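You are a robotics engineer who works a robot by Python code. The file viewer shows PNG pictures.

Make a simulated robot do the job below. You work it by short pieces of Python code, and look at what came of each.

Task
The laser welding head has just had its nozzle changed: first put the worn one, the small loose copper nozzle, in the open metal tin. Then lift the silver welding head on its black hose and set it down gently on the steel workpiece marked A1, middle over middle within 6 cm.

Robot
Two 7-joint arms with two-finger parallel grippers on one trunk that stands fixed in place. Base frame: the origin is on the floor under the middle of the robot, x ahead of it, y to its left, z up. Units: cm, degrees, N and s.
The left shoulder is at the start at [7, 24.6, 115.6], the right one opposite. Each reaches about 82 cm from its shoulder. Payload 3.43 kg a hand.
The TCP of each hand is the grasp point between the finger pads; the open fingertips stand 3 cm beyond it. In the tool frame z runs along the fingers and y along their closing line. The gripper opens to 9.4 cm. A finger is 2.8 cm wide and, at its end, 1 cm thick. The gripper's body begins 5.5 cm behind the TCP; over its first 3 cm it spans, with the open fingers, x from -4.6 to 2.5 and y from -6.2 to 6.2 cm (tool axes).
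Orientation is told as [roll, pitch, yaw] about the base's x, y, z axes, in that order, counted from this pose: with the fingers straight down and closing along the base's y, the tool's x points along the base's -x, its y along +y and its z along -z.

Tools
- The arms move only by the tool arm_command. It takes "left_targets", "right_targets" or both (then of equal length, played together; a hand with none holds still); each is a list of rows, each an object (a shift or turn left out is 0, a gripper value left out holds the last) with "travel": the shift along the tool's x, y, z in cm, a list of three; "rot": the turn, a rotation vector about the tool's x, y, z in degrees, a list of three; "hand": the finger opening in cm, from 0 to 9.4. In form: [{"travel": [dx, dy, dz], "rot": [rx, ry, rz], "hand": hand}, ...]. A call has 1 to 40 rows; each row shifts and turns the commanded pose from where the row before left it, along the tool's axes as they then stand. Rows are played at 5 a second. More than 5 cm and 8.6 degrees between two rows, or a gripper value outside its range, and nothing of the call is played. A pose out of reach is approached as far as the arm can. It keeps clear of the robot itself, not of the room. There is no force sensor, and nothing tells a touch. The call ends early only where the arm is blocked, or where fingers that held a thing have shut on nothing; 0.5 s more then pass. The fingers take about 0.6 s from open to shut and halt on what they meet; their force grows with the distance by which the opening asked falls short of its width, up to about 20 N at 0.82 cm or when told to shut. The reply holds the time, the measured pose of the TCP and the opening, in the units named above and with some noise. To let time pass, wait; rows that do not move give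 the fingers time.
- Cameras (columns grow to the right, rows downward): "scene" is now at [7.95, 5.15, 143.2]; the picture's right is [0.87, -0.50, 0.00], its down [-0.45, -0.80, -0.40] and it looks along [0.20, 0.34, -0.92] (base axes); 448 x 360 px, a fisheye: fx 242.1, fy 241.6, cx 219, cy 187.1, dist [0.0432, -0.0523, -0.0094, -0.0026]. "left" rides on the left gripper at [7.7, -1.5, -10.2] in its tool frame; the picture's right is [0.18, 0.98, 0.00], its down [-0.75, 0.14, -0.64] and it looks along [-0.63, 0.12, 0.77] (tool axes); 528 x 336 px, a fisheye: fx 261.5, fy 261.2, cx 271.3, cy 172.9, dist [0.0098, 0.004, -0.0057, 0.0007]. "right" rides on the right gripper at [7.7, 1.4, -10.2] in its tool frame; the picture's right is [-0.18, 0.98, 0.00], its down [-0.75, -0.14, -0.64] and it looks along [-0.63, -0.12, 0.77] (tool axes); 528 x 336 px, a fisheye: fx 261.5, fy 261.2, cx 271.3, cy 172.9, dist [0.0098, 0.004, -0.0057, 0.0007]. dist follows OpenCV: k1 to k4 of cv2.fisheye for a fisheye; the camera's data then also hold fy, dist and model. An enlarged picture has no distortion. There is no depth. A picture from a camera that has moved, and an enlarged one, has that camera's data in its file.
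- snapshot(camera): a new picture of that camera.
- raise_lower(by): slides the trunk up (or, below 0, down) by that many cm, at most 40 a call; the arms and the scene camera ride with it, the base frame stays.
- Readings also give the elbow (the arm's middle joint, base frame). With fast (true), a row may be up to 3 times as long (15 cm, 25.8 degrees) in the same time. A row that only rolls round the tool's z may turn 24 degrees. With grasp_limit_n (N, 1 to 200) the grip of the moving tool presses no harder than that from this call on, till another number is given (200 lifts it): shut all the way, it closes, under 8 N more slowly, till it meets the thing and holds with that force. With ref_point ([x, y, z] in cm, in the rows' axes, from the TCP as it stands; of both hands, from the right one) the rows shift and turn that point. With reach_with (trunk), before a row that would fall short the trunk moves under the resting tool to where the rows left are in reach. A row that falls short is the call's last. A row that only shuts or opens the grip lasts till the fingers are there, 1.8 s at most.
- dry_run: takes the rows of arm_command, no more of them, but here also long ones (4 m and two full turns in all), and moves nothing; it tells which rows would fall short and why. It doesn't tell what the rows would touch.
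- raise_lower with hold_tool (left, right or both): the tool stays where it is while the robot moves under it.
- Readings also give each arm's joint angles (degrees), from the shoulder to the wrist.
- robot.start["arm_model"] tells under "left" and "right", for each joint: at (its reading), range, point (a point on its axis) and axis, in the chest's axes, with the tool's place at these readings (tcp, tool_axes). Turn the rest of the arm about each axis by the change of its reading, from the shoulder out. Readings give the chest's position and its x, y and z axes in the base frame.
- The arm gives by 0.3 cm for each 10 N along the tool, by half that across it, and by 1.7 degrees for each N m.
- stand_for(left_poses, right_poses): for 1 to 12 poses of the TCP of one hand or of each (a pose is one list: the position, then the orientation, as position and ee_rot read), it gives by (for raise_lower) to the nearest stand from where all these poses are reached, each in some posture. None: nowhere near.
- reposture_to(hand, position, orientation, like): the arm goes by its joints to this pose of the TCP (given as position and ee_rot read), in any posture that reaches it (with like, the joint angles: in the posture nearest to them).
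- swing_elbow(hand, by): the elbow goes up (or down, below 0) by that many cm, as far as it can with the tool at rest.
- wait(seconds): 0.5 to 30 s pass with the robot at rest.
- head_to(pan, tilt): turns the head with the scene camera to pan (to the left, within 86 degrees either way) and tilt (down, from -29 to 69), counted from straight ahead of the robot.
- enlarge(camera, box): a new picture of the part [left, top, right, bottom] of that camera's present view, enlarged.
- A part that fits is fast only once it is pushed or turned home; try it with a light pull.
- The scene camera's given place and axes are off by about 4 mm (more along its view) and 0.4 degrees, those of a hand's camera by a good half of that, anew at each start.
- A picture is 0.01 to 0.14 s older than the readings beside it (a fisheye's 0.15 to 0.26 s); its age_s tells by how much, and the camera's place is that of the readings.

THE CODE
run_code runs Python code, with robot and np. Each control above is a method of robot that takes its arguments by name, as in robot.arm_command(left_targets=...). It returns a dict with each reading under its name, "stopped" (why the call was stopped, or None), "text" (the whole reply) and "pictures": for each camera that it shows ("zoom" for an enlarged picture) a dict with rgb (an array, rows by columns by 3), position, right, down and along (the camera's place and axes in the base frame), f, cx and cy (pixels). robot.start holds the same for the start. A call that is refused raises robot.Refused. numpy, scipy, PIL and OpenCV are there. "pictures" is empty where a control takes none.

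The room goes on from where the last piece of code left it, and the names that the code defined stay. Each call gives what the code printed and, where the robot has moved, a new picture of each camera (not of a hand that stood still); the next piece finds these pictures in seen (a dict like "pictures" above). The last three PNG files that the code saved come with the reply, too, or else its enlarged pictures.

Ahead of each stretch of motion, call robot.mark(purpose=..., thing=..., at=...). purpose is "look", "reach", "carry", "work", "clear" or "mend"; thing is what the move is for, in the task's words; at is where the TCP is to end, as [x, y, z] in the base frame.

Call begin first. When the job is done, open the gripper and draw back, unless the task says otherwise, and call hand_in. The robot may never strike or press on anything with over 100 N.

Request:
begin()

```text
The code runs in /workdir/runs/start0.
time: 0.0
left_position: [40.41, 42.61, 119.26]
left_ee_rot: [0.1, -0.1, 0.0]
left_finger_gap: 9.41
left_joint angles: [167.1, -12.2, -40.9, 101.6, 45.4, -91.8, -16.2]
left_elbow: [15.53, 20.29, 143.04]
right_position: [41.67, 7.84, 118.0]
right_ee_rot: [0.1, 0.0, 0.0]
right_finger_gap: 9.4
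right_joint angles: [134.7, 2.3, 74.9, 78.9, 101.7, 107.7, -144.4]
right_elbow: [28.42, -22.88, 135.47]
trunk travel left (down, up): [-73.6, 10.4]
chest position: [-0.0, 0.05, 115.68]
chest axes: [[1.0, -0.0002, -0.0001], [0.0002, 1.0, -0.0001], [0.0001, 0.0001, 1.0]]
head pan, tilt: [60.3, 66.6]
at 0 s; pictures: scene, right, left
```

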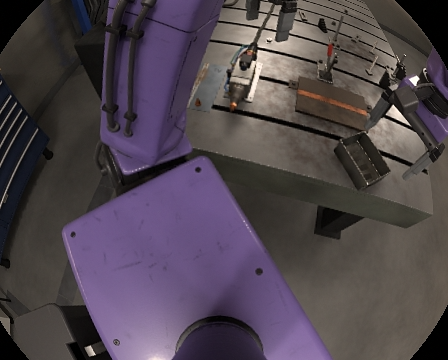

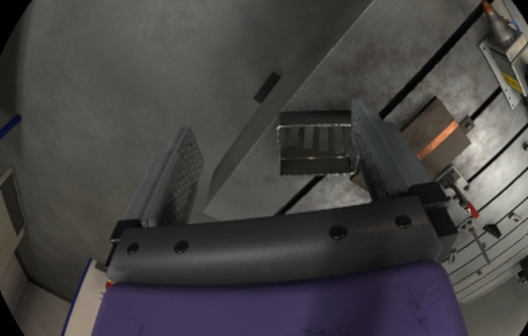

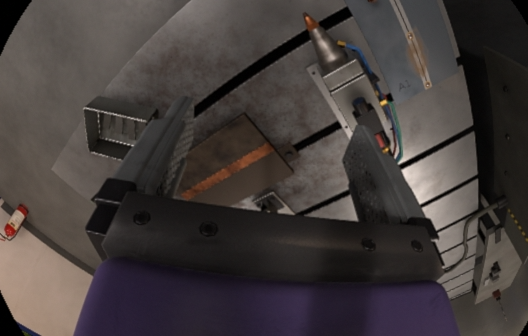

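```python
print(robot.start.keys())
print(robot.start['arm_model'])
for k,p in robot.start['pictures'].items():
    print(k,{a:b for a,b in p.items() if a!='rgb'})
from PIL import Image
def save(p,n,s=1):
    im=Image.fromarray(p['rgb'].astype(np.uint8))
    if s!=1: im=im.resize((int(im.width*s),int(im.height*s)),Image.LANCZOS)
    im.save(n)
z1=robot.enlarge(camera='scene',box=[170,20,290,130])
z2=robot.enlarge(camera='scene',box=[270,40,420,200])
z3=robot.enlarge(camera='left',box=[280,0,480,180])
for i,z in enumerate([z1,z2,z3]):
    p=z['pictures']['zoom']; print(p['rgb'].shape,{a:b for a,b in p.items() if a!='rgb'})
```

```text
dict_keys(['stopped', 'text', 'time', 'left_position', 'left_ee_rot', 'left_finger_gap', 'left_joint angles', 'left_elbow', 'right_position', 'right_ee_rot', 'right_finger_gap', 'right_joint angles', 'right_elbow', 'trunk travel left (down, up)', 'chest position', 'chest axes', 'head pan, tilt', 'pictures', 'arm_model'])
{'left': {'at': [167.08, -12.23, -40.94, 101.63, 45.42, -91.85, -16.2], 'range': [[-66.0, 170.0], [-23.0, 147.0], [-147.0, 147.0], [2.0, 144.0], [-164.0, 164.0], [-164.0, 164.0], [-172.0, 172.0]], 'point': [[6.99, 17.69, 0.01], [6.99, 24.61, 0.01], [8.88, 22.77, 8.28], [15.58, 20.37, 27.49], [24.25, 27.31, 27.84], [40.34, 42.55, 22.73], [40.35, 42.55, 17.23]], 'axis': [[0.0, -1.0, -0.0001], [-0.9747, 0.0, 0.2235], [-0.2184, 0.212, -0.9526], [-0.6029, 0.7382, 0.3025], [-0.7076, -0.67, 0.2247], [0.2399, -0.8323, 0.4998], [-0.0012, -0.0008, 1.0]], 'slides': [False, False, False, False, False, False, False], 'tcp': [40.37, 42.56, 3.73], 'tool_axes': [[-1.0, 0.0013, -0.0012], [0.0013, 1.0, 0.0008], [0.0012, 0.0008, -1.0]]}, 'right': {'at': [134.67, 2.32, 74.89, 78.95, 101.72, 107.67, -144.43], 'range': [[-66.0, 170.0], [-23.0, 147.0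], [-147.0, 147.0], [2.0, 144.0], [-164.0, 164.0], [-164.0, 164.0], [-172.0, 172.0]], 'point': [[6.99, -17.72, 0.01], [6.99, -24.64, 0.0], [13.16, -24.99, 6.11], [28.18, -22.95, 19.88], [33.8, -13.57, 21.8], [41.61, 7.79, 21.34], [41.61, 7.8, 15.84]], 'axis': [[0.0, -1.0, -0.0001], [0.7032, 0.0001, -0.711], [0.7104, -0.0405, 0.7026], [-0.6714, 0.2603, 0.6939], [0.3433, 0.939, -0.0201], [-0.5033, 0.706, -0.4983], [-0.0001, 0.0027, -1.0]], 'slides': [False, False, False, False, False, False, False], 'tcp': [41.61, 7.84, 2.34], 'tool_axes': [[-1.0, 0.0006, 0.0001], [0.0006, 1.0, 0.0027], [-0.0001, 0.0027, -1.0]]}}
scene {'position': array([  7.95,   5.15, 143.2 ]), 'right': array([ 0.8686, -0.4955,  0.    ]), 'down': array([-0.4548, -0.7973, -0.3967]), 'along': array([ 0.1965,  0.3446, -0.9179]), 'f': 242.1, 'cx': 219.0, 'cy': 187.1, 'fy': 241.6, 'dist': array([ 0.0432, -0.0523, -0.0094, -0.0026]), 'model': 'fisheye', 'age_s': 0.223}
right {'position': array([ 33.95,   9.28, 128.08]), 'right': array([0.1849, 0.9828, 0.0032]), 'down': array([ 0.7537, -0.1439,  0.6413]), 'along': array([ 0.6307, -0.1161, -0.7673]), 'f': 261.5, 'cx': 271.3, 'cy': 172.9, 'fy': 261.2, 'dist': array([ 0.0098,  0.004 , -0.0057,  0.0007]), 'model': 'fisheye', 'age_s': 0.228}
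left {'position': array([ 32.66,  41.16, 129.52]), 'right': array([-1.823e-01,  9.833e-01, -3.000e-04]), 'down': array([0.7529, 0.1398, 0.6431]), 'along': array([ 0.6323,  0.117 , -0.7658]), 'f': 261.5, 'cx': 271.3, 'cy': 172.9, 'fy': 261.2, 'dist': array([ 0.0098,  0.004 , -0.0057,  0.0007]), 'model': 'fisheye', 'age_s': 0.196}
(448, 448, 3) {'position': array([  7.95,   5.15, 143.2 ]), 'right': array([ 0.8686, -0.4955,  0.    ]), 'down': array([-0.4548, -0.7973, -0.3967]), 'along': array([ 0.1965,  0.3446, -0.9179]), 'f': 732.1, 'cx': 181.0, 'cy': 623.8, 'age_s': 0.223}
(448, 448, 3) {'position': array([  7.95,   5.15, 143.2 ]), 'right': array([ 0.8686, -0.4955,  0.    ]), 'down': array([-0.4548, -0.7973, -0.3967]), 'along': array([ 0.1965,  0.3446, -0.9179]), 'f': 355.8, 'cx': -76.4, 'cy': 403.5, 'age_s': 0.223}
(528, 528, 3) {'position': array([ 32.66,  41.16, 129.52]), 'right': array([-1.823e-01,  9.833e-01, -3.000e-04]), 'down': array([0.7529, 0.1398, 0.6431]), 'along': array([ 0.6323,  0.117 , -0.7658]), 'f': 425.3, 'cx': -14.4, 'cy': 481.4, 'age_s': 0.196}
at 0 s; pictures: 002_zoom.png, 003_zoom.png, 004_zoom.png
```

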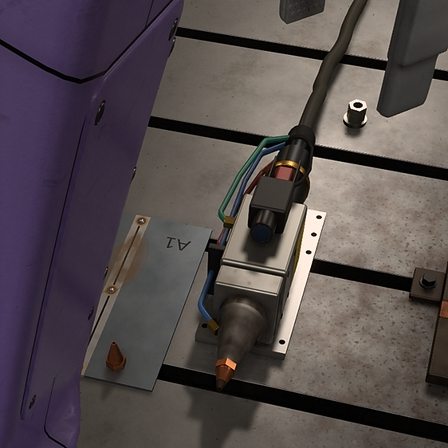

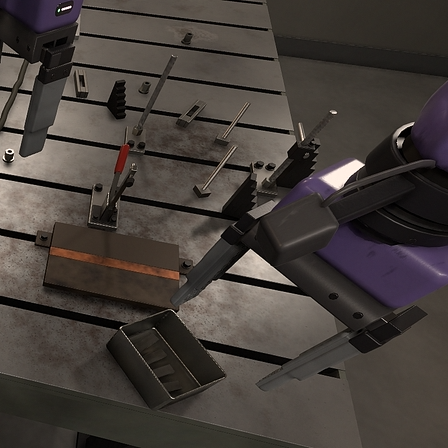

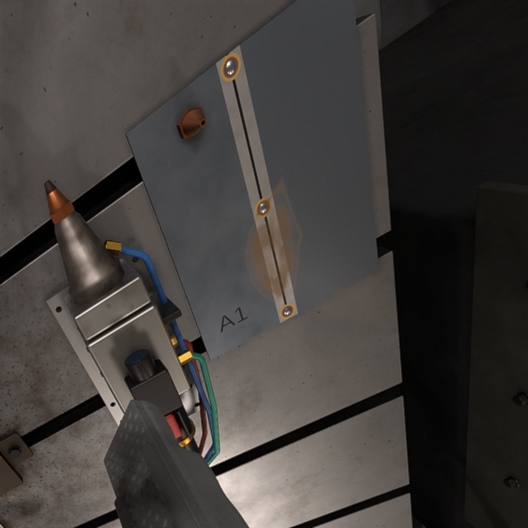

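```python
import cv2
from scipy.spatial.transform import Rotation as Rot
def ray(p,u,v):
    if p.get('model')=='fisheye':
        K=np.array([[p['f'],0,p['cx']],[0,p['fy'],p['cy']],[0,0,1.]])
        x,y=cv2.fisheye.undistortPoints(np.array([[[u,v]]],float),K,np.array(p['dist'],float))[0,0]
    else:
        x,y=(u-p['cx'])/p['f'],(v-p['cy'])/p['f']
    d=x*np.array(p['right'])+y*np.array(p['down'])+np.array(p['along'])
    return np.array(p['position'],float),d/np.linalg.norm(d)
def proj(p,X):
    d=np.array(X,float)-p['position']
    c=np.array([d@p['right'],d@p['down'],d@p['along']])
    if p.get('model')=='fisheye':
        r=np.hypot(c[0],c[1]); th=np.arctan2(r,c[2]); k=p['dist']
        td=th*(1+k[0]*th**2+k[1]*th**4+k[2]*th**6+k[3]*th**8)
        return np.array([p['cx']+p['f']*td*c[0]/r,p['cy']+p['fy']*td*c[1]/r])
    return np.array([p['cx']+p['f']*c[0]/c[2],p['cy']+p['f']*c[1]/c[2]])
def tri(*obs):
    A=np.zeros((3,3));b=np.zeros(3);rs=[]
    for p,u,v in obs:
        o,d=ray(p,u,v);M=np.eye(3)-np.outer(d,d);A+=M;b+=M@o;rs.append((o,M))
    X=np.linalg.solve(A,b)
    return X.round(2),[round(float(np.linalg.norm(M@(X-o))),2) for o,M in rs]
def onz(p,u,v,z):
    o,d=ray(p,u,v);return (o+d*(z-o[2])/d[2]).round(2)
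def zoom(cam,box): return robot.enlarge(camera=cam,box=box)['pictures']['zoom']
Z1,Z2,Z3=[z['pictures']['zoom'] for z in (z1,z2,z3)]
print('A1 text',tri((Z1,178,243),(Z3,234,319)))
print('spot far',tri((Z1,142,220),(Z3,287,312)))
print('spot mid',tri((Z1,111,289),(Z3,264,208)))
print('nozzle tip',tri((Z1,114,343),(Z3,203,124)))
print('plate corner',tri((Z1,153,391),(Z3,126,132)))
print('head tip',tri((Z1,221,390),(Z3,49,182)))
S1=zoom('scene',[180,70,230,120]);L1=zoom('left',[320,0,400,70]);S2=zoom('scene',[210,40,285,115])
save(S1,'a.png',2);save(L1,'b.png',1.5);save(S2,'c.png',2)
```

```text
A1 text (array([44.03, 70.16, 82.88]), [0.54, 0.54])
spot far (array([42.13, 75.12, 83.24]), [0.42, 0.42])
spot mid (array([34.04, 67.34, 82.99]), [0.34, 0.34])
nozzle tip (array([29.73, 57.86, 85.48]), [0.3, 0.3])
plate corner (array([31.28, 52.77, 82.49]), [0.4, 0.4])
head tip (array([35.71, 46.78, 86.02]), [0.46, 0.46])
at 0 s; pictures: a.png, b.png, c.png
```

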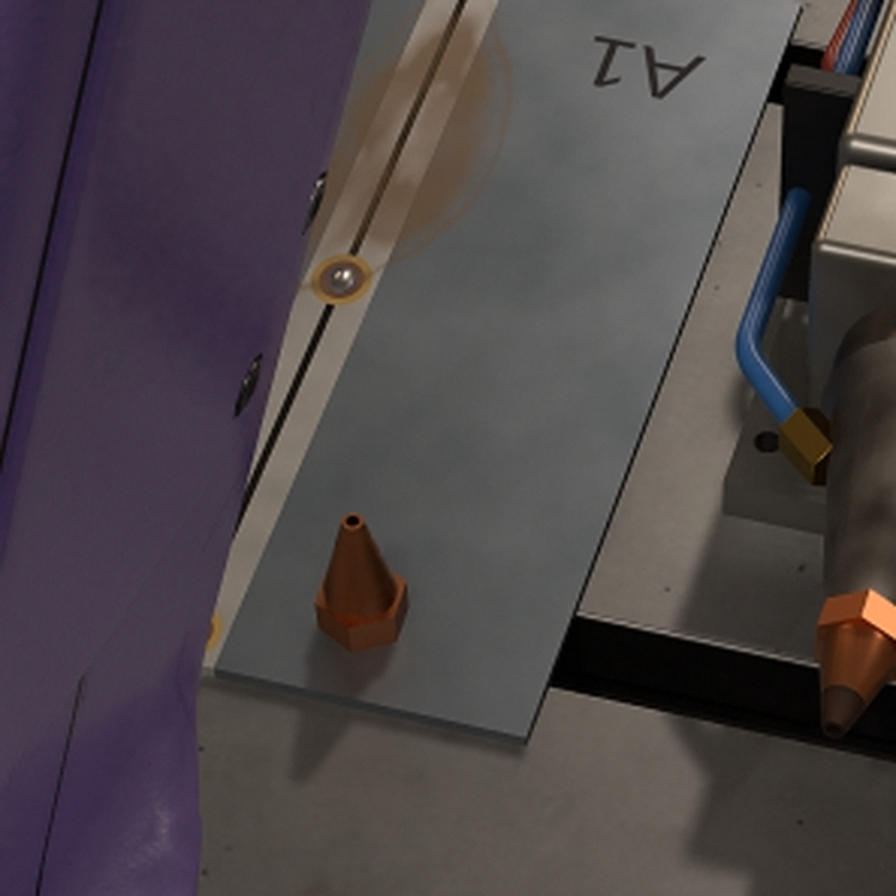

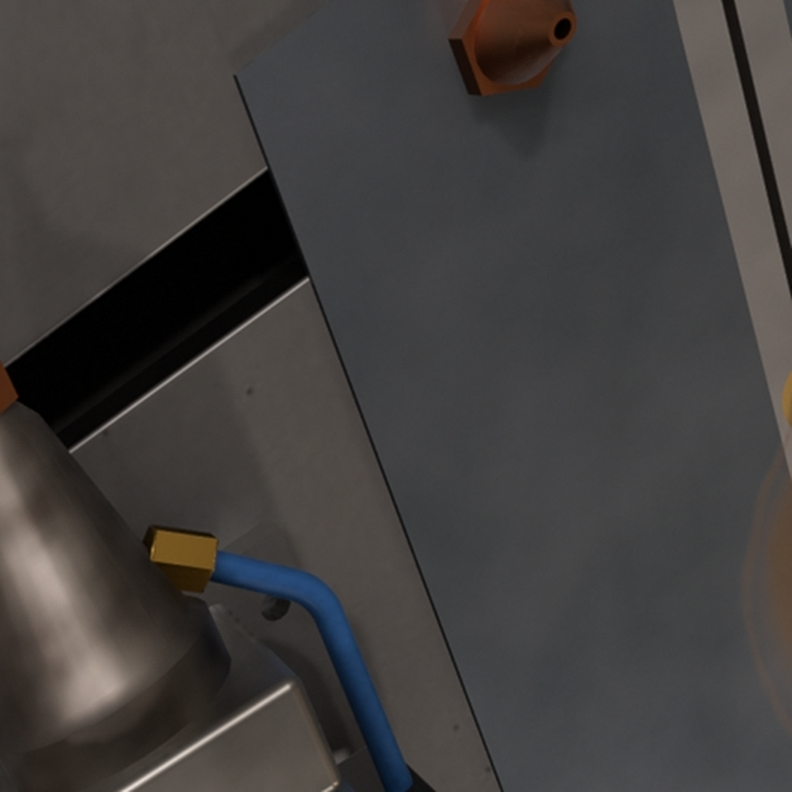

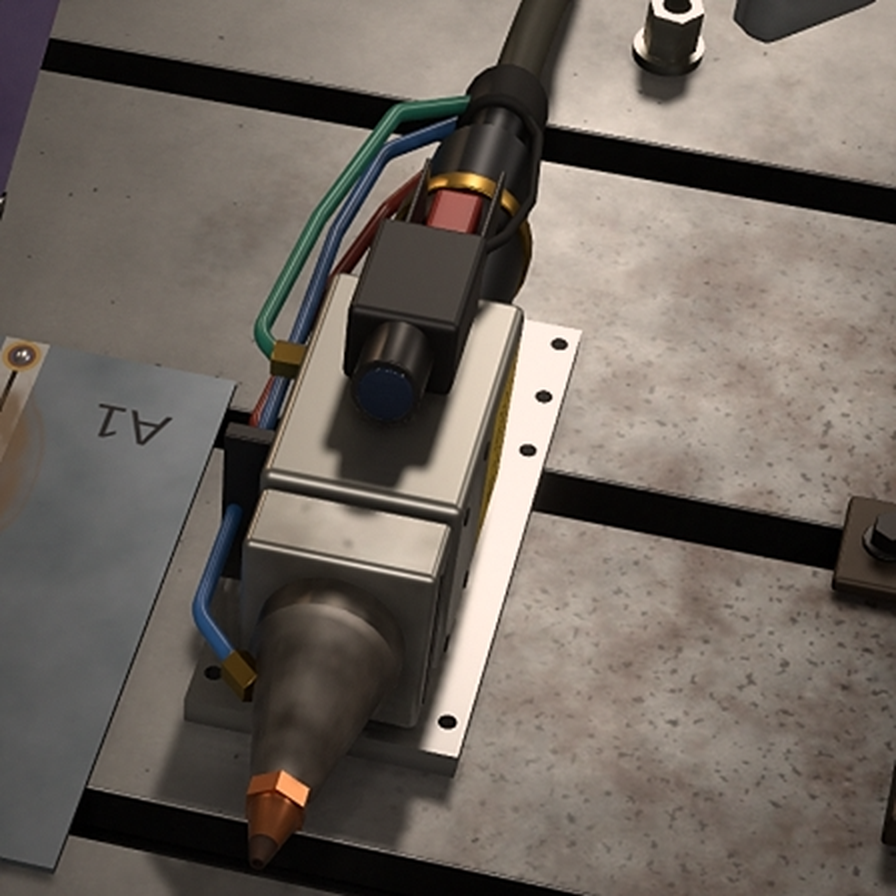

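```python
L2=zoom('left',[290,30,430,170]);R1=zoom('right',[265,95,365,195]);R2=zoom('right',[440,0,528,120])
save(L2,'a.png',1.7);save(R1,'b.png',1.7);save(R2,'c.png',1.7)
```

```text
at 0 s; pictures: a.png, b.png, c.png
```

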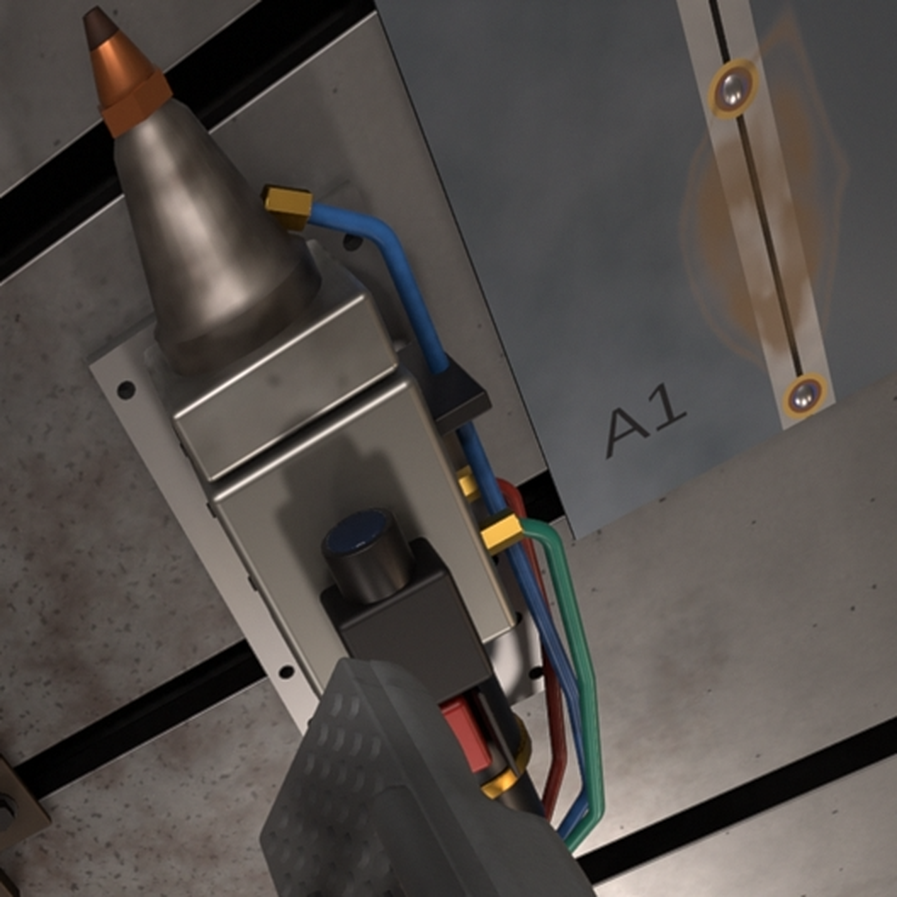

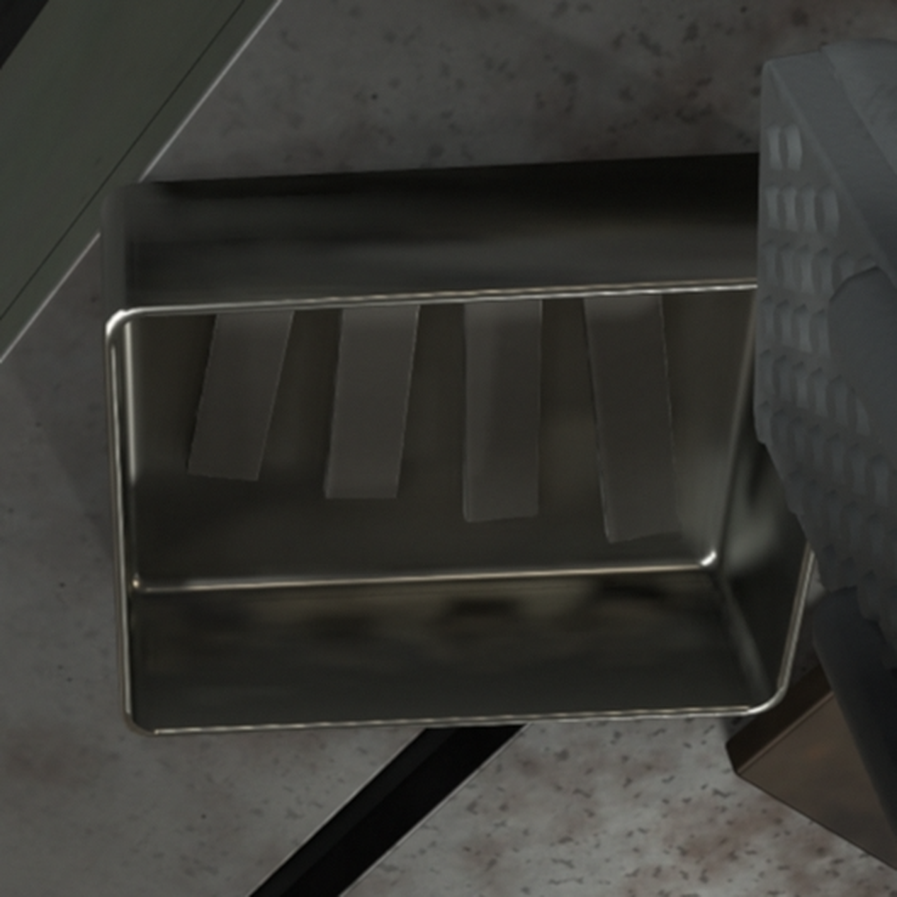

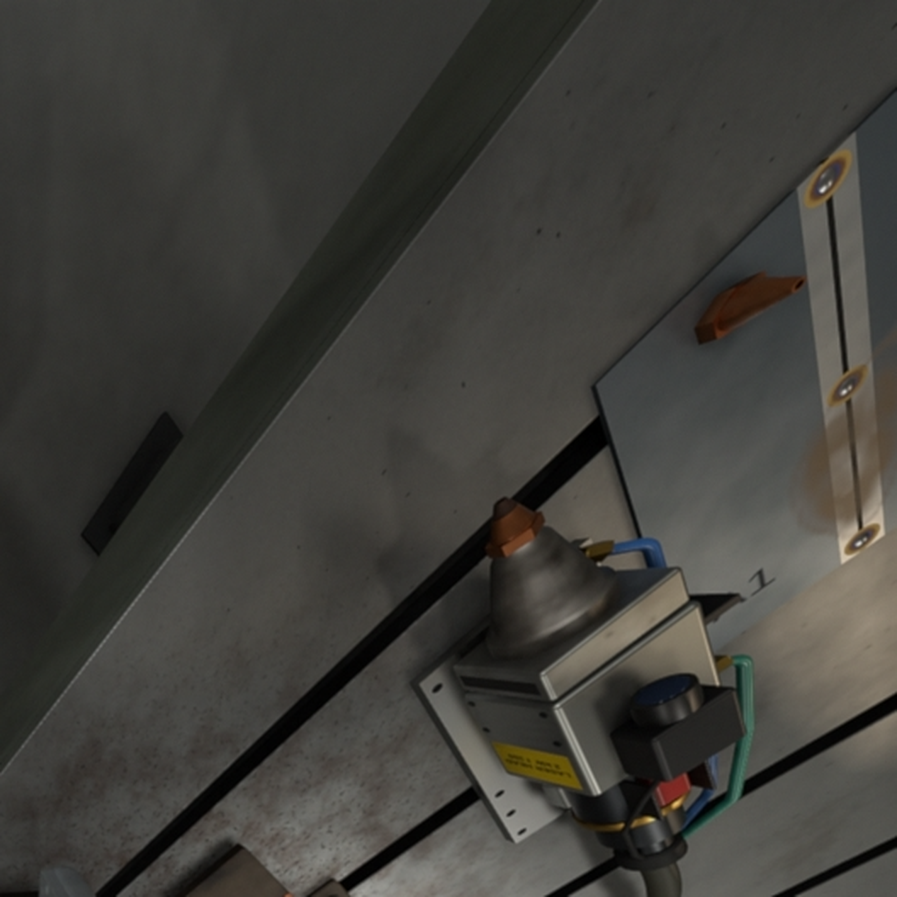

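```python
S3=zoom('scene',[325,122,400,197]);S4=zoom('scene',[200,0,320,80]);L3=zoom('left',[400,150,528,330])
save(S3,'a.png',2);save(S4,'b.png',2);save(L3,'c.png',1.7)
```

```text
at 0 s; pictures: a.png, b.png, c.png
```

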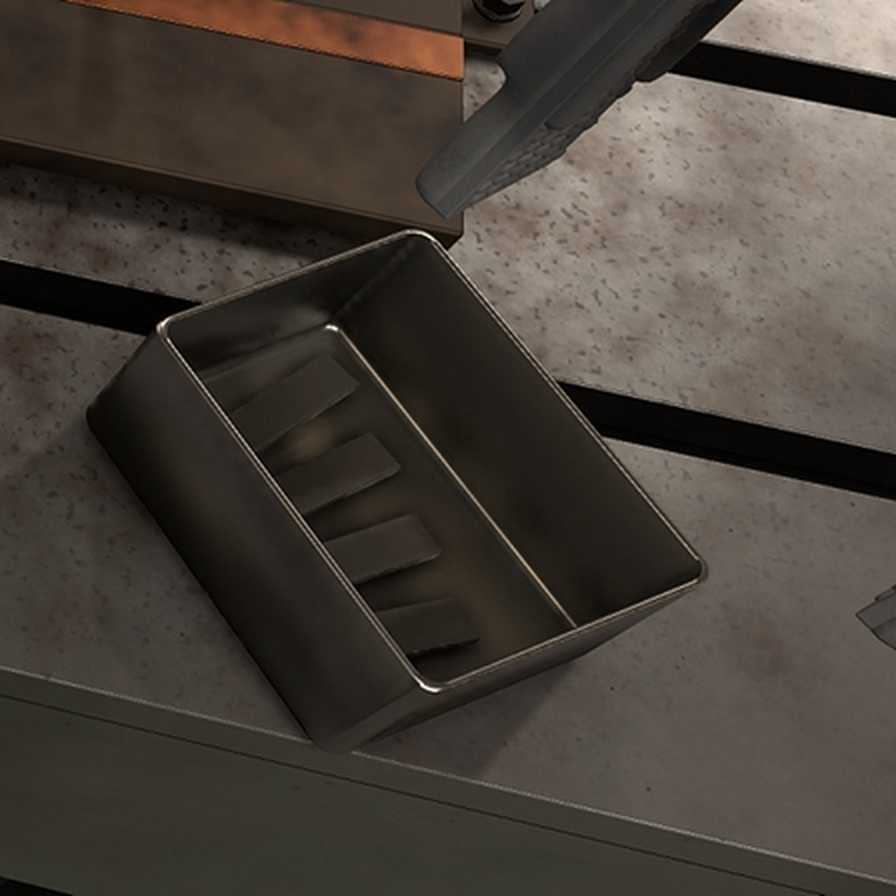

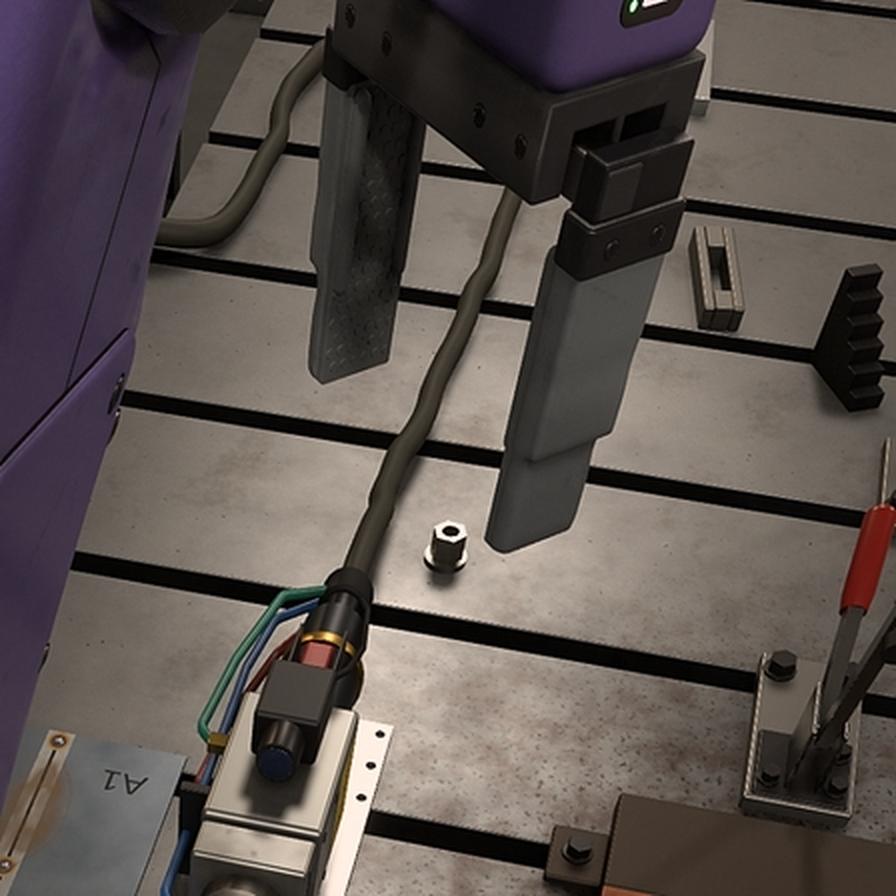

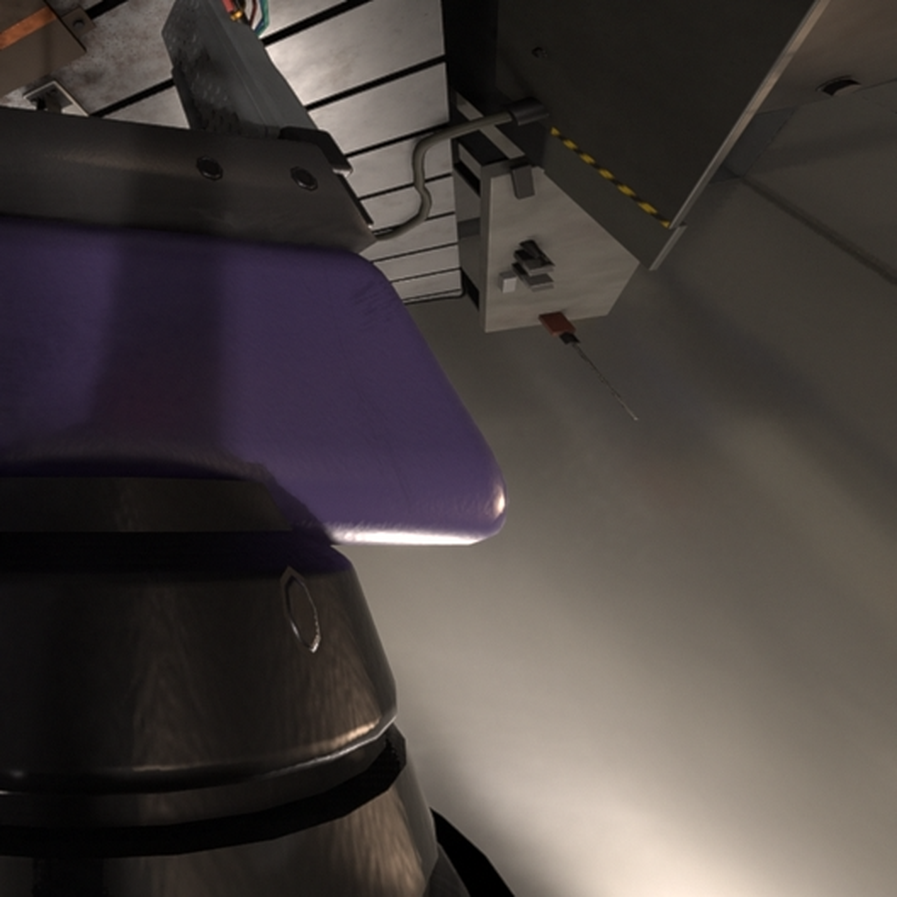

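```python
def o(p,s,u,v): return (p,(u+.5)/s-.5,(v+.5)/s-.5)
pts={
'nozzle tip':[o(S1,2,352,520),o(L1,1.5,562,28),o(R2,1.7,800,285)],
'plate c near':[o(S1,2,527,738),o(L1,1.5,236,75),o(R2,1.7,594,386)],
'plate c far':[o(S2,2,236,381),o(L2,1.7,576,538)],
'spot mid':[o(S1,2,342,279),o(L2,1.7,733,89),o(R2,1.7,848,386)],
'spot far':[o(S2,2,21,355),o(L2,1.7,804,396),o(R2,1.7,862,540)],
'spot near':[(Z3,231,67),o(R2,1.7,827,179)],
'head tip':[o(S2,2,258,864),o(L2,1.7,92,10),o(R2,1.7,503,501)],
'hole front right':[o(S2,2,448,722),o(L2,1.7,126,390),o(R2,1.7,437,688)],
'hole front left':[o(S2,2,212,673),o(L2,1.7,352,241)],
'hole rear right 1':[o(S2,2,528,450),o(L2,1.7,287,672),o(R2,1.7,500,794)],
'hole rear right 3':[o(S2,2,559,344),o(R2,1.7,521,831)],
'base c fr':[o(S2,2,459,757),o(L2,1.7,89,364),o(R2,1.7,416,685)],
'base c rr':[o(S2,2,581,331),o(R2,1.7,517,842)],
'front blk top R':[o(S2,2,434,578),o(L2,1.7,175,418),o(R2,1.7,542,676)],
'front blk top L':[o(S2,2,248,541),o(L2,1.7,364,295),o(R2,1.7,680,570)],
'body top fR':[o(S2,2,459,510),o(L2,1.7,215,499),o(R2,1.7,558,711)],
'body top fL':[o(S2,2,268,474),o(L2,1.7,407,378),o(R2,1.7,697,605)],
'body top rL':[o(S2,2,337,276),o(L2,1.7,514,625)],
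'body top rR':[o(S2,2,520,309),o(R2,1.7,594,795)],
'cam lens':[o(S2,2,384,392),o(L2,1.7,357,532),o(R2,1.7,663,691)],
'cam top fR':[o(S2,2,457,322),o(L2,1.7,337,628),o(R2,1.7,652,742)],
'cam top fL':[o(S2,2,353,308),o(L2,1.7,448,571),o(R2,1.7,732,690)],
'cam top rL':[o(S2,2,381,222),o(L2,1.7,493,675),o(R2,1.7,744,735)],
'cam top rR':[o(S2,2,483,236),o(R2,1.7,669,780)],
'green fitting':[o(S2,2,287,354),o(L2,1.7,502,533),o(R2,1.7,724,662)],
'bracket top':[o(S2,2,227,428),o(L2,1.7,490,400),o(R2,1.7,741,597)],
'tin near-right':[o(S3,2,432,694),o(R1,1.7,110,314)],
'tin far-right':[o(S3,2,708,574),o(R1,1.7,131,732)],
'tin far-left':[o(S3,2,420,229),o(R1,1.7,778,708)],
'tin floor far-left':[o(S3,2,332,327),o(R1,1.7,712,560)],
}
P={}
for k,v in pts.items():
    X,e=tri(*v);P[k]=X;print(k,X,e, tri(*v[1:]) if len(v)==3 else '')
```

```text
nozzle tip [29.7  57.74 85.79] [0.3, 0.3, 0.15] (array([29.63, 57.92, 85.76]), [0.18, 0.18])
plate c near [31.33 52.86 82.57] [0.32, 0.3, 0.11] (array([31.23, 53.07, 82.5 ]), [0.15, 0.15])
plate c far [48.68 70.11 82.8 ] [0.45, 0.45] 
spot mid [34.09 67.24 83.05] [0.35, 0.36, 0.15] (array([34.  , 67.57, 82.91]), [0.2, 0.2])
spot far [42.14 75.21 83.16] [0.36, 0.43, 0.19] (array([42.12, 75.74, 82.86]), [0.26, 0.26])
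spot near [25.88 59.57 82.73] [0.15, 0.15] 
head tip [35.52 46.6  86.74] [0.4, 0.31, 0.2] (array([35.42, 46.78, 86.81]), [0.16, 0.16])
hole front right [46.31 51.3  83.13] [0.42, 0.34, 0.14] (array([46.21, 51.54, 83.03]), [0.14, 0.14])
hole front left [40.26 57.35 83.04] [0.31, 0.31] 
hole rear right 1 [56.18 61.17 83.17] [0.5, 0.44, 0.18] (array([56.12, 61.51, 83.01]), [0.21, 0.21])
hole rear right 3 [59.45 63.51 84.68] [0.07, 0.07] 
base c fr [45.8  49.79 82.97] [0.41, 0.4, 0.08] (array([45.71, 50.05, 82.74]), [0.18, 0.18])
base c rr [60.33 63.42 84.97] [0.09, 0.09] 
front blk top R [44.97 51.57 89.81] [0.39, 0.37, 0.14] (array([44.88, 51.81, 89.71]), [0.19, 0.19])
front blk top L [40.48 55.79 90.05] [0.35, 0.35, 0.16] (array([40.4 , 56.03, 89.98]), [0.2, 0.2])
body top fR [47.22 53.59 90.07] [0.42, 0.45, 0.27] (array([47.12, 53.8 , 90.08]), [0.3, 0.3])
body top fL [42.45 57.91 90.27] [0.4, 0.42, 0.18] (array([42.38, 58.21, 90.15]), [0.24, 0.24])
body top rL [49.65 65.29 89.82] [0.43, 0.43] 
body top rR [53.8  59.42 90.86] [0.05, 0.05] 
cam lens [46.78 57.83 91.62] [0.38, 0.38, 0.14] (array([46.72, 58.12, 91.48]), [0.2, 0.2])
cam top fR [49.55 57.99 92.86] [0.36, 0.42, 0.08] (array([49.52, 58.33, 92.58]), [0.22, 0.22])
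cam top fL [47.13 60.61 92.7 ] [0.44, 0.46, 0.14] (array([47.09, 61.03, 92.47]), [0.24, 0.24])
cam top rL [50.27 63.79 92.65] [0.41, 0.4, 0.14] (array([50.25, 64.19, 92.46]), [0.2, 0.2])
cam top rR [52.15 59.96 93.69] [0.01, 0.01] 
green fitting [46.6  63.52 89.35] [0.44, 0.32, 0.13] (array([46.55, 63.92, 89.17]), [0.06, 0.06])
bracket top [42.67 60.9  89.79] [0.38, 0.38, 0.13] (array([42.6 , 61.25, 89.62]), [0.2, 0.2])
tin near-right [57.01  5.95 87.77] [0.36, 0.36] 
tin far-right [69.09  4.49 87.13] [0.32, 0.32] 
tin far-left [68.7  19.47 89.66] [0.29, 0.29] 
tin floor far-left [68.43 19.19 84.25] [0.32, 0.32]
at 0 s; pictures: none, as the robot has not moved
```

```python
L4=zoom('left',[75,85,165,175]);L5=zoom('left',[335,0,375,25]);L6=zoom('left',[330,0,528,120])
save(L4,'a.png',1.7);save(L5,'b.png',1.7);save(L6,'c.png',1.7)
for q in [(316,601),(348,624),(393,616),(408,580)]: print(onz(*o(S1,2,*q),83.4))
for q in [(463,38),(481,95),(541,84)]: print(onz(*o(L1,1.5,*q),83.4))
print('plate', [onz(Z3,*q,82.65) for q in [(126,132),(211,360),(381,270)]])
```

```text
[28.84 57.81 83.4 ]
[29.17 56.83 83.4 ]
[30.18 56.53 83.4 ]
[30.98 57.31 83.4 ]
[29.77 56.99 83.4 ]
[30.51 57.76 83.4 ]
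[30.14 58.85 83.4 ]
plate [array([30.98, 52.99, 82.65]), array([48.49, 70.69, 82.65]), array([36.48, 82.67, 82.65])]
at 0 s; pictures: a.png, b.png, c.png
```

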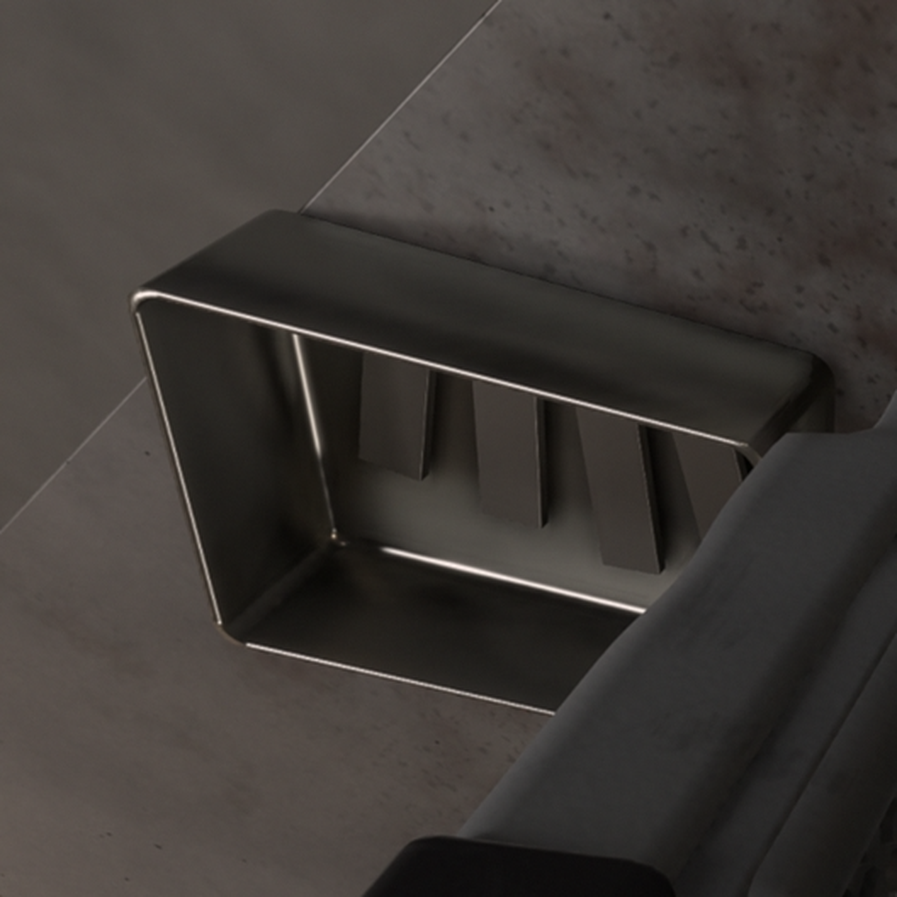

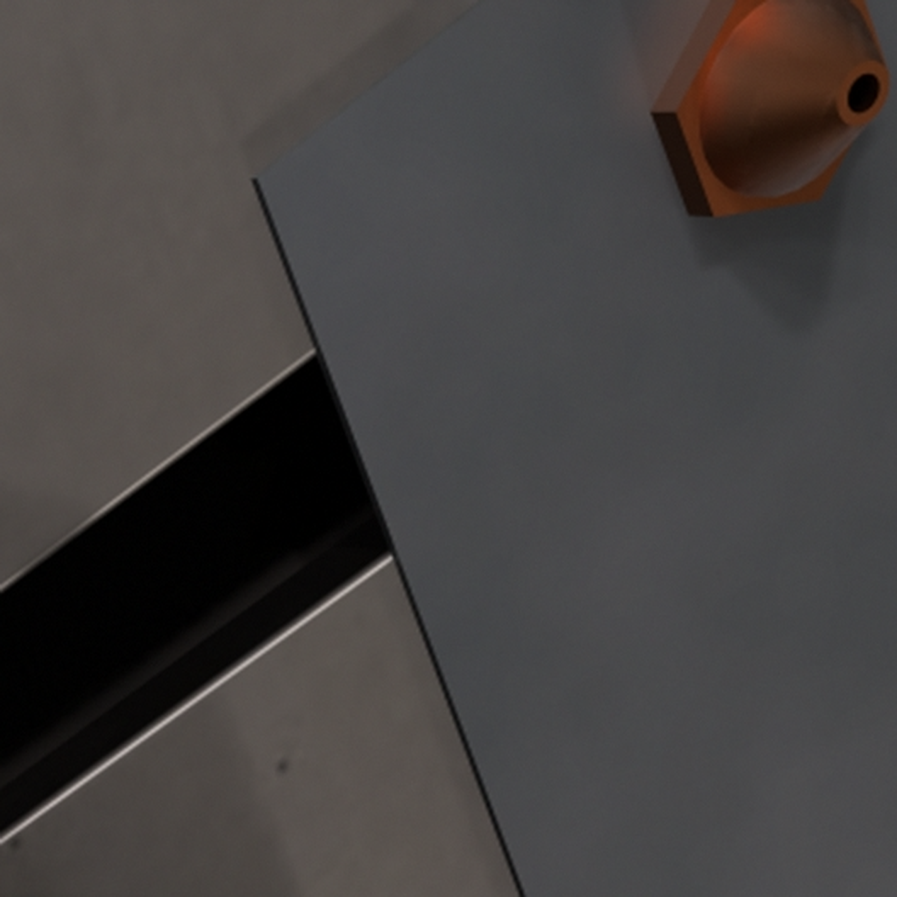

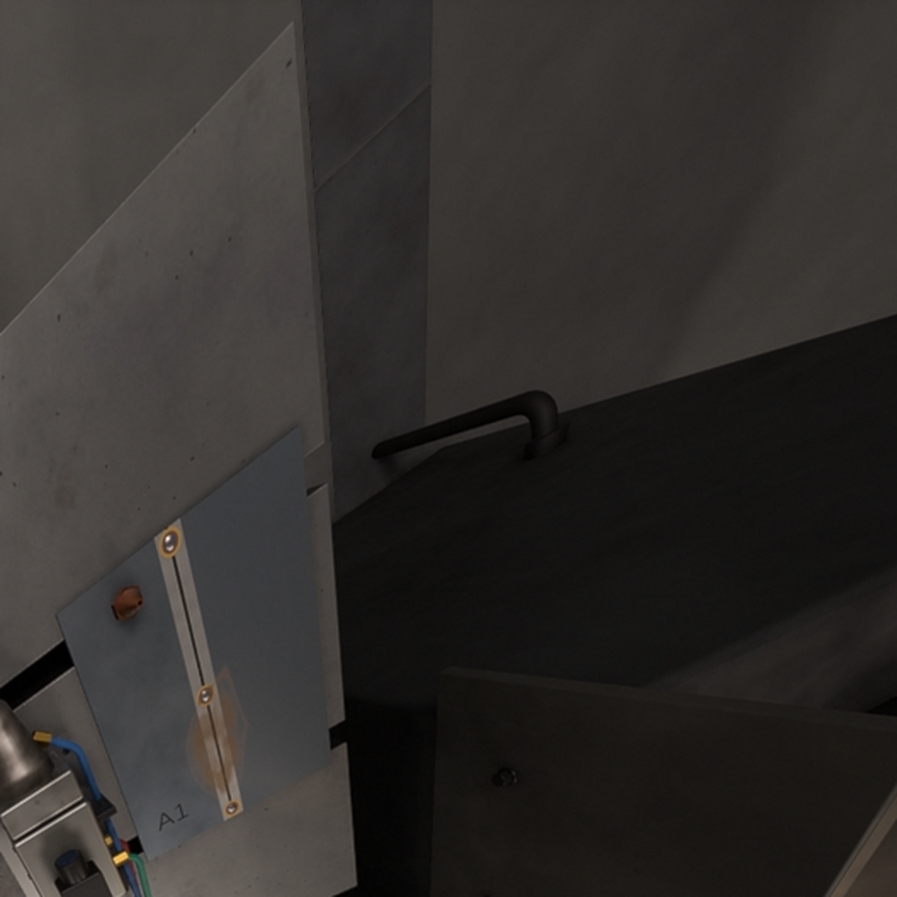

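```python
pts['tin near-right'].append(o(L4,1.7,133,292))
pts['tin far-right'].append(o(L4,1.7,225,637))
pts['tin near-left']=[o(S3,2,157,325),o(L4,1.7,755,448)]
pts['tin floor far-right']=[o(R1,1.7,137,583),o(L4,1.7,334,537)]
pts['strip3 corner']=[o(S3,2,374,433),o(R1,1.7,538,515),o(L4,1.7,660,572)]
pts['strip2 corner']=[o(S3,2,414,514),o(R1,1.7,397,497),o(L4,1.7,541,527)]
pts['strip1 corner']=[o(S3,2,455,598),o(R1,1.7,259,480),o(L4,1.7,421,479)]
for k in pts:
    if 'tin ' in k or 'strip' in k: print(k,tri(*pts[k]))
print([onz(*o(L6,1.7,*q),82.65) for q in [(56,613),(299,425),(330,768),(150,861)]])
R0=np.diag([-1.,1,-1])
def Rm(rpy): return Rot.from_euler('xyz',rpy,degrees=True).as_matrix()@R0
state={'left':(np.array(robot.start['left_position']),Rm(robot.start['left_ee_rot']))}
def rows_from(poses,start,hands=None):
    p,R=start;rows=[]
    for i,(q,Q) in enumerate(poses):
        r={'travel':(R.T@(q-p)).tolist(),'rot':Rot.from_matrix(R.T@Q).as_rotvec(degrees=True).tolist()}
        if hands is not None and hands[i] is not None: r['hand']=float(hands[i])
        rows.append(r);p,R=q,Q
    return rows
def path(start,ctrl,rpy,n,ease=True):
    # Bezier through control points, orientation slerp
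    p,R=start;C=[p]+[np.array(c,float) for c in ctrl];rv=Rot.from_matrix(R.T@Rm(rpy)).as_rotvec()
    def bz(t):
        c=list(C)
        while len(c)>1: c=[a*(1-t)+b*t for a,b in zip(c,c[1:])]
        return c[0]
    T=np.linspace(0,1,400);B=np.array([bz(t) for t in T]);L=np.r_[0,np.cumsum(np.linalg.norm(np.diff(B,axis=0),axis=1))]+T*1e-9
    out=[]
    for i in range(1,n+1):
        s=i/n
        if ease: s=0.35*s+0.65*(3*s*s-2*s**3)
        out.append((bz(np.interp(s*L[-1],L,T)),R@Rot.from_rotvec(rv*s).as_matrix()))
    return out
for yaw in (-15,45):
    a=path(state['left'],[[29.7,57.9,96]],[0,0,yaw],10)
    b=path(a[-1],[[29.7,57.9,85.8]],[0,0,yaw],3)
    c=path(b[-1],[[29.7,57.9,112],[63,12.5,112],[63,12.5,96]],[0,0,0],20)
    d=path(c[-1],[[63,12.5,86.5]],[0,0,0],3)
    print(robot.dry_run(left_targets=rows_from(a+b+c+d,state['left']))['text'])
```

```text
tin near-right (array([57.33,  5.94, 87.31]), [0.37, 0.35, 0.02])
tin far-right (array([68.88,  4.51, 87.3 ]), [0.33, 0.31, 0.06])
tin far-left (array([68.7 , 19.47, 89.66]), [0.29, 0.29])
tin floor far-left (array([68.43, 19.19, 84.25]), [0.32, 0.32])
tin near-left (array([59.34, 21.4 , 87.37]), [0.25, 0.25])
tin floor far-right (array([67.95,  5.25, 82.45]), [0.07, 0.07])
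strip3 corner (array([67.84, 15.26, 82.31]), [0.5, 0.37, 0.21])
strip2 corner (array([66.62, 11.81, 82.34]), [0.42, 0.34, 0.12])
strip1 corner (array([65.45,  8.43, 82.29]), [0.38, 0.34, 0.08])
[array([30.96, 52.96, 82.65]), array([19.17, 64.8 , 82.65]), array([36.87, 82.55, 82.65]), array([48.37, 70.74, 82.65])]
left hand would fall short: row 32 (row 32: the arm would meet the other arm; short by 1.8 cm and 0.0 degrees; another posture of the arm reaches the last pose; with reach_with the robot looks for a place from which the rows are in reach)
left hand would fall short: row 32 (row 32: the arm would meet the other arm; short by 2.1 cm and 1.0 degrees; another posture of the arm reaches the last pose; with reach_with the robot looks for a place from which the rows are in reach)
at 0 s; pictures: scene
```

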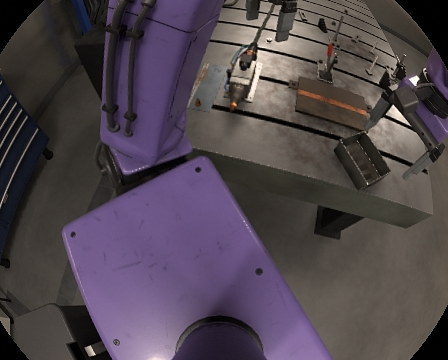

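```python
state['right']=(np.array(robot.start['right_position']),Rm(robot.start['right_ee_rot']))
def go(poses,hands=None,right=None,**kw):
    args={'left_targets':rows_from(poses,state['left'],hands)}
    if right is not None: args['right_targets']=rows_from(right,state['right'])
    r=robot.arm_command(**args,**kw)
    state['left']=poses[-1]
    if right is not None: state['right']=right[-1]
    print(r['text']); print('aim',poses[-1][0],'stopped',r['stopped'])
    return r
robot.mark(purpose='reach',thing='worn copper nozzle',at=[29.7,57.9,85.7])
a=path(state['left'],[[29.7,57.9,106],[29.7,57.9,92]],[0,0,-14],13)
r=go(a,hands=[9.4,9.4,9.4,8.5,7.6,6.7,5.8,5,5,5,5,5,5])
```

```text
time: 3.2
left_position: [29.56, 57.97, 92.0]
left_ee_rot: [-0.2, 0.2, -14.1]
left_finger_gap: 4.99
left_joint angles: [145.2, 19.6, -53.3, 110.7, 40.0, -43.2, -80.6]
left_elbow: [23.7, 36.55, 136.05]
right_position: [41.68, 7.86, 118.0]
right_ee_rot: [0.1, 0.0, 0.0]
right_finger_gap: 9.4
right_joint angles: [134.7, 2.3, 74.9, 78.9, 101.7, 107.7, -144.5]
right_elbow: [28.42, -22.88, 135.47]
left joints allow a turn about the tool's z of: [130.0, -270.0]
trunk travel left (down, up): [-73.6, 10.4]
chest position: [-0.01, 0.06, 115.65]
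chest axes: [[1.0, 0.0, -0.0001], [0.0, 1.0, -0.0002], [0.0001, 0.0002, 1.0]]
head pan, tilt: [60.3, 66.6]
aim [29.7 57.9 92. ] stopped None
at 3 s; pictures: scene, left
```

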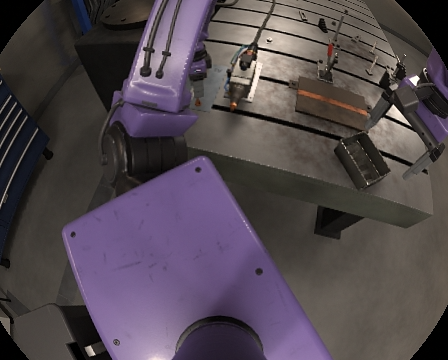

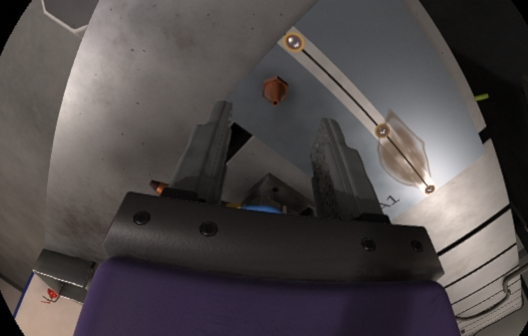

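```python
M0=seen['left'];print({a:b for a,b in M0.items() if a!='rgb'})
M1=zoom('left',[205,20,345,160]);M2=zoom('left',[340,90,480,230]);S5=zoom('scene',[175,60,235,120])
save(M1,'a.png',1.7);save(M2,'b.png',1.7);save(S5,'c.png',2)
```

```text
{'position': array([ 21.73,  58.42, 102.36]), 'right': array([ 0.0599,  0.9982, -0.0037]), 'down': array([ 0.7681, -0.0437,  0.6387]), 'along': array([ 0.6374, -0.0411, -0.7694]), 'f': 261.5, 'cx': 271.3, 'cy': 172.9, 'fy': 261.2, 'dist': array([ 0.0098,  0.004 , -0.0057,  0.0007]), 'model': 'fisheye', 'age_s': 0.185}
at 3 s; pictures: a.png, b.png, c.png
```

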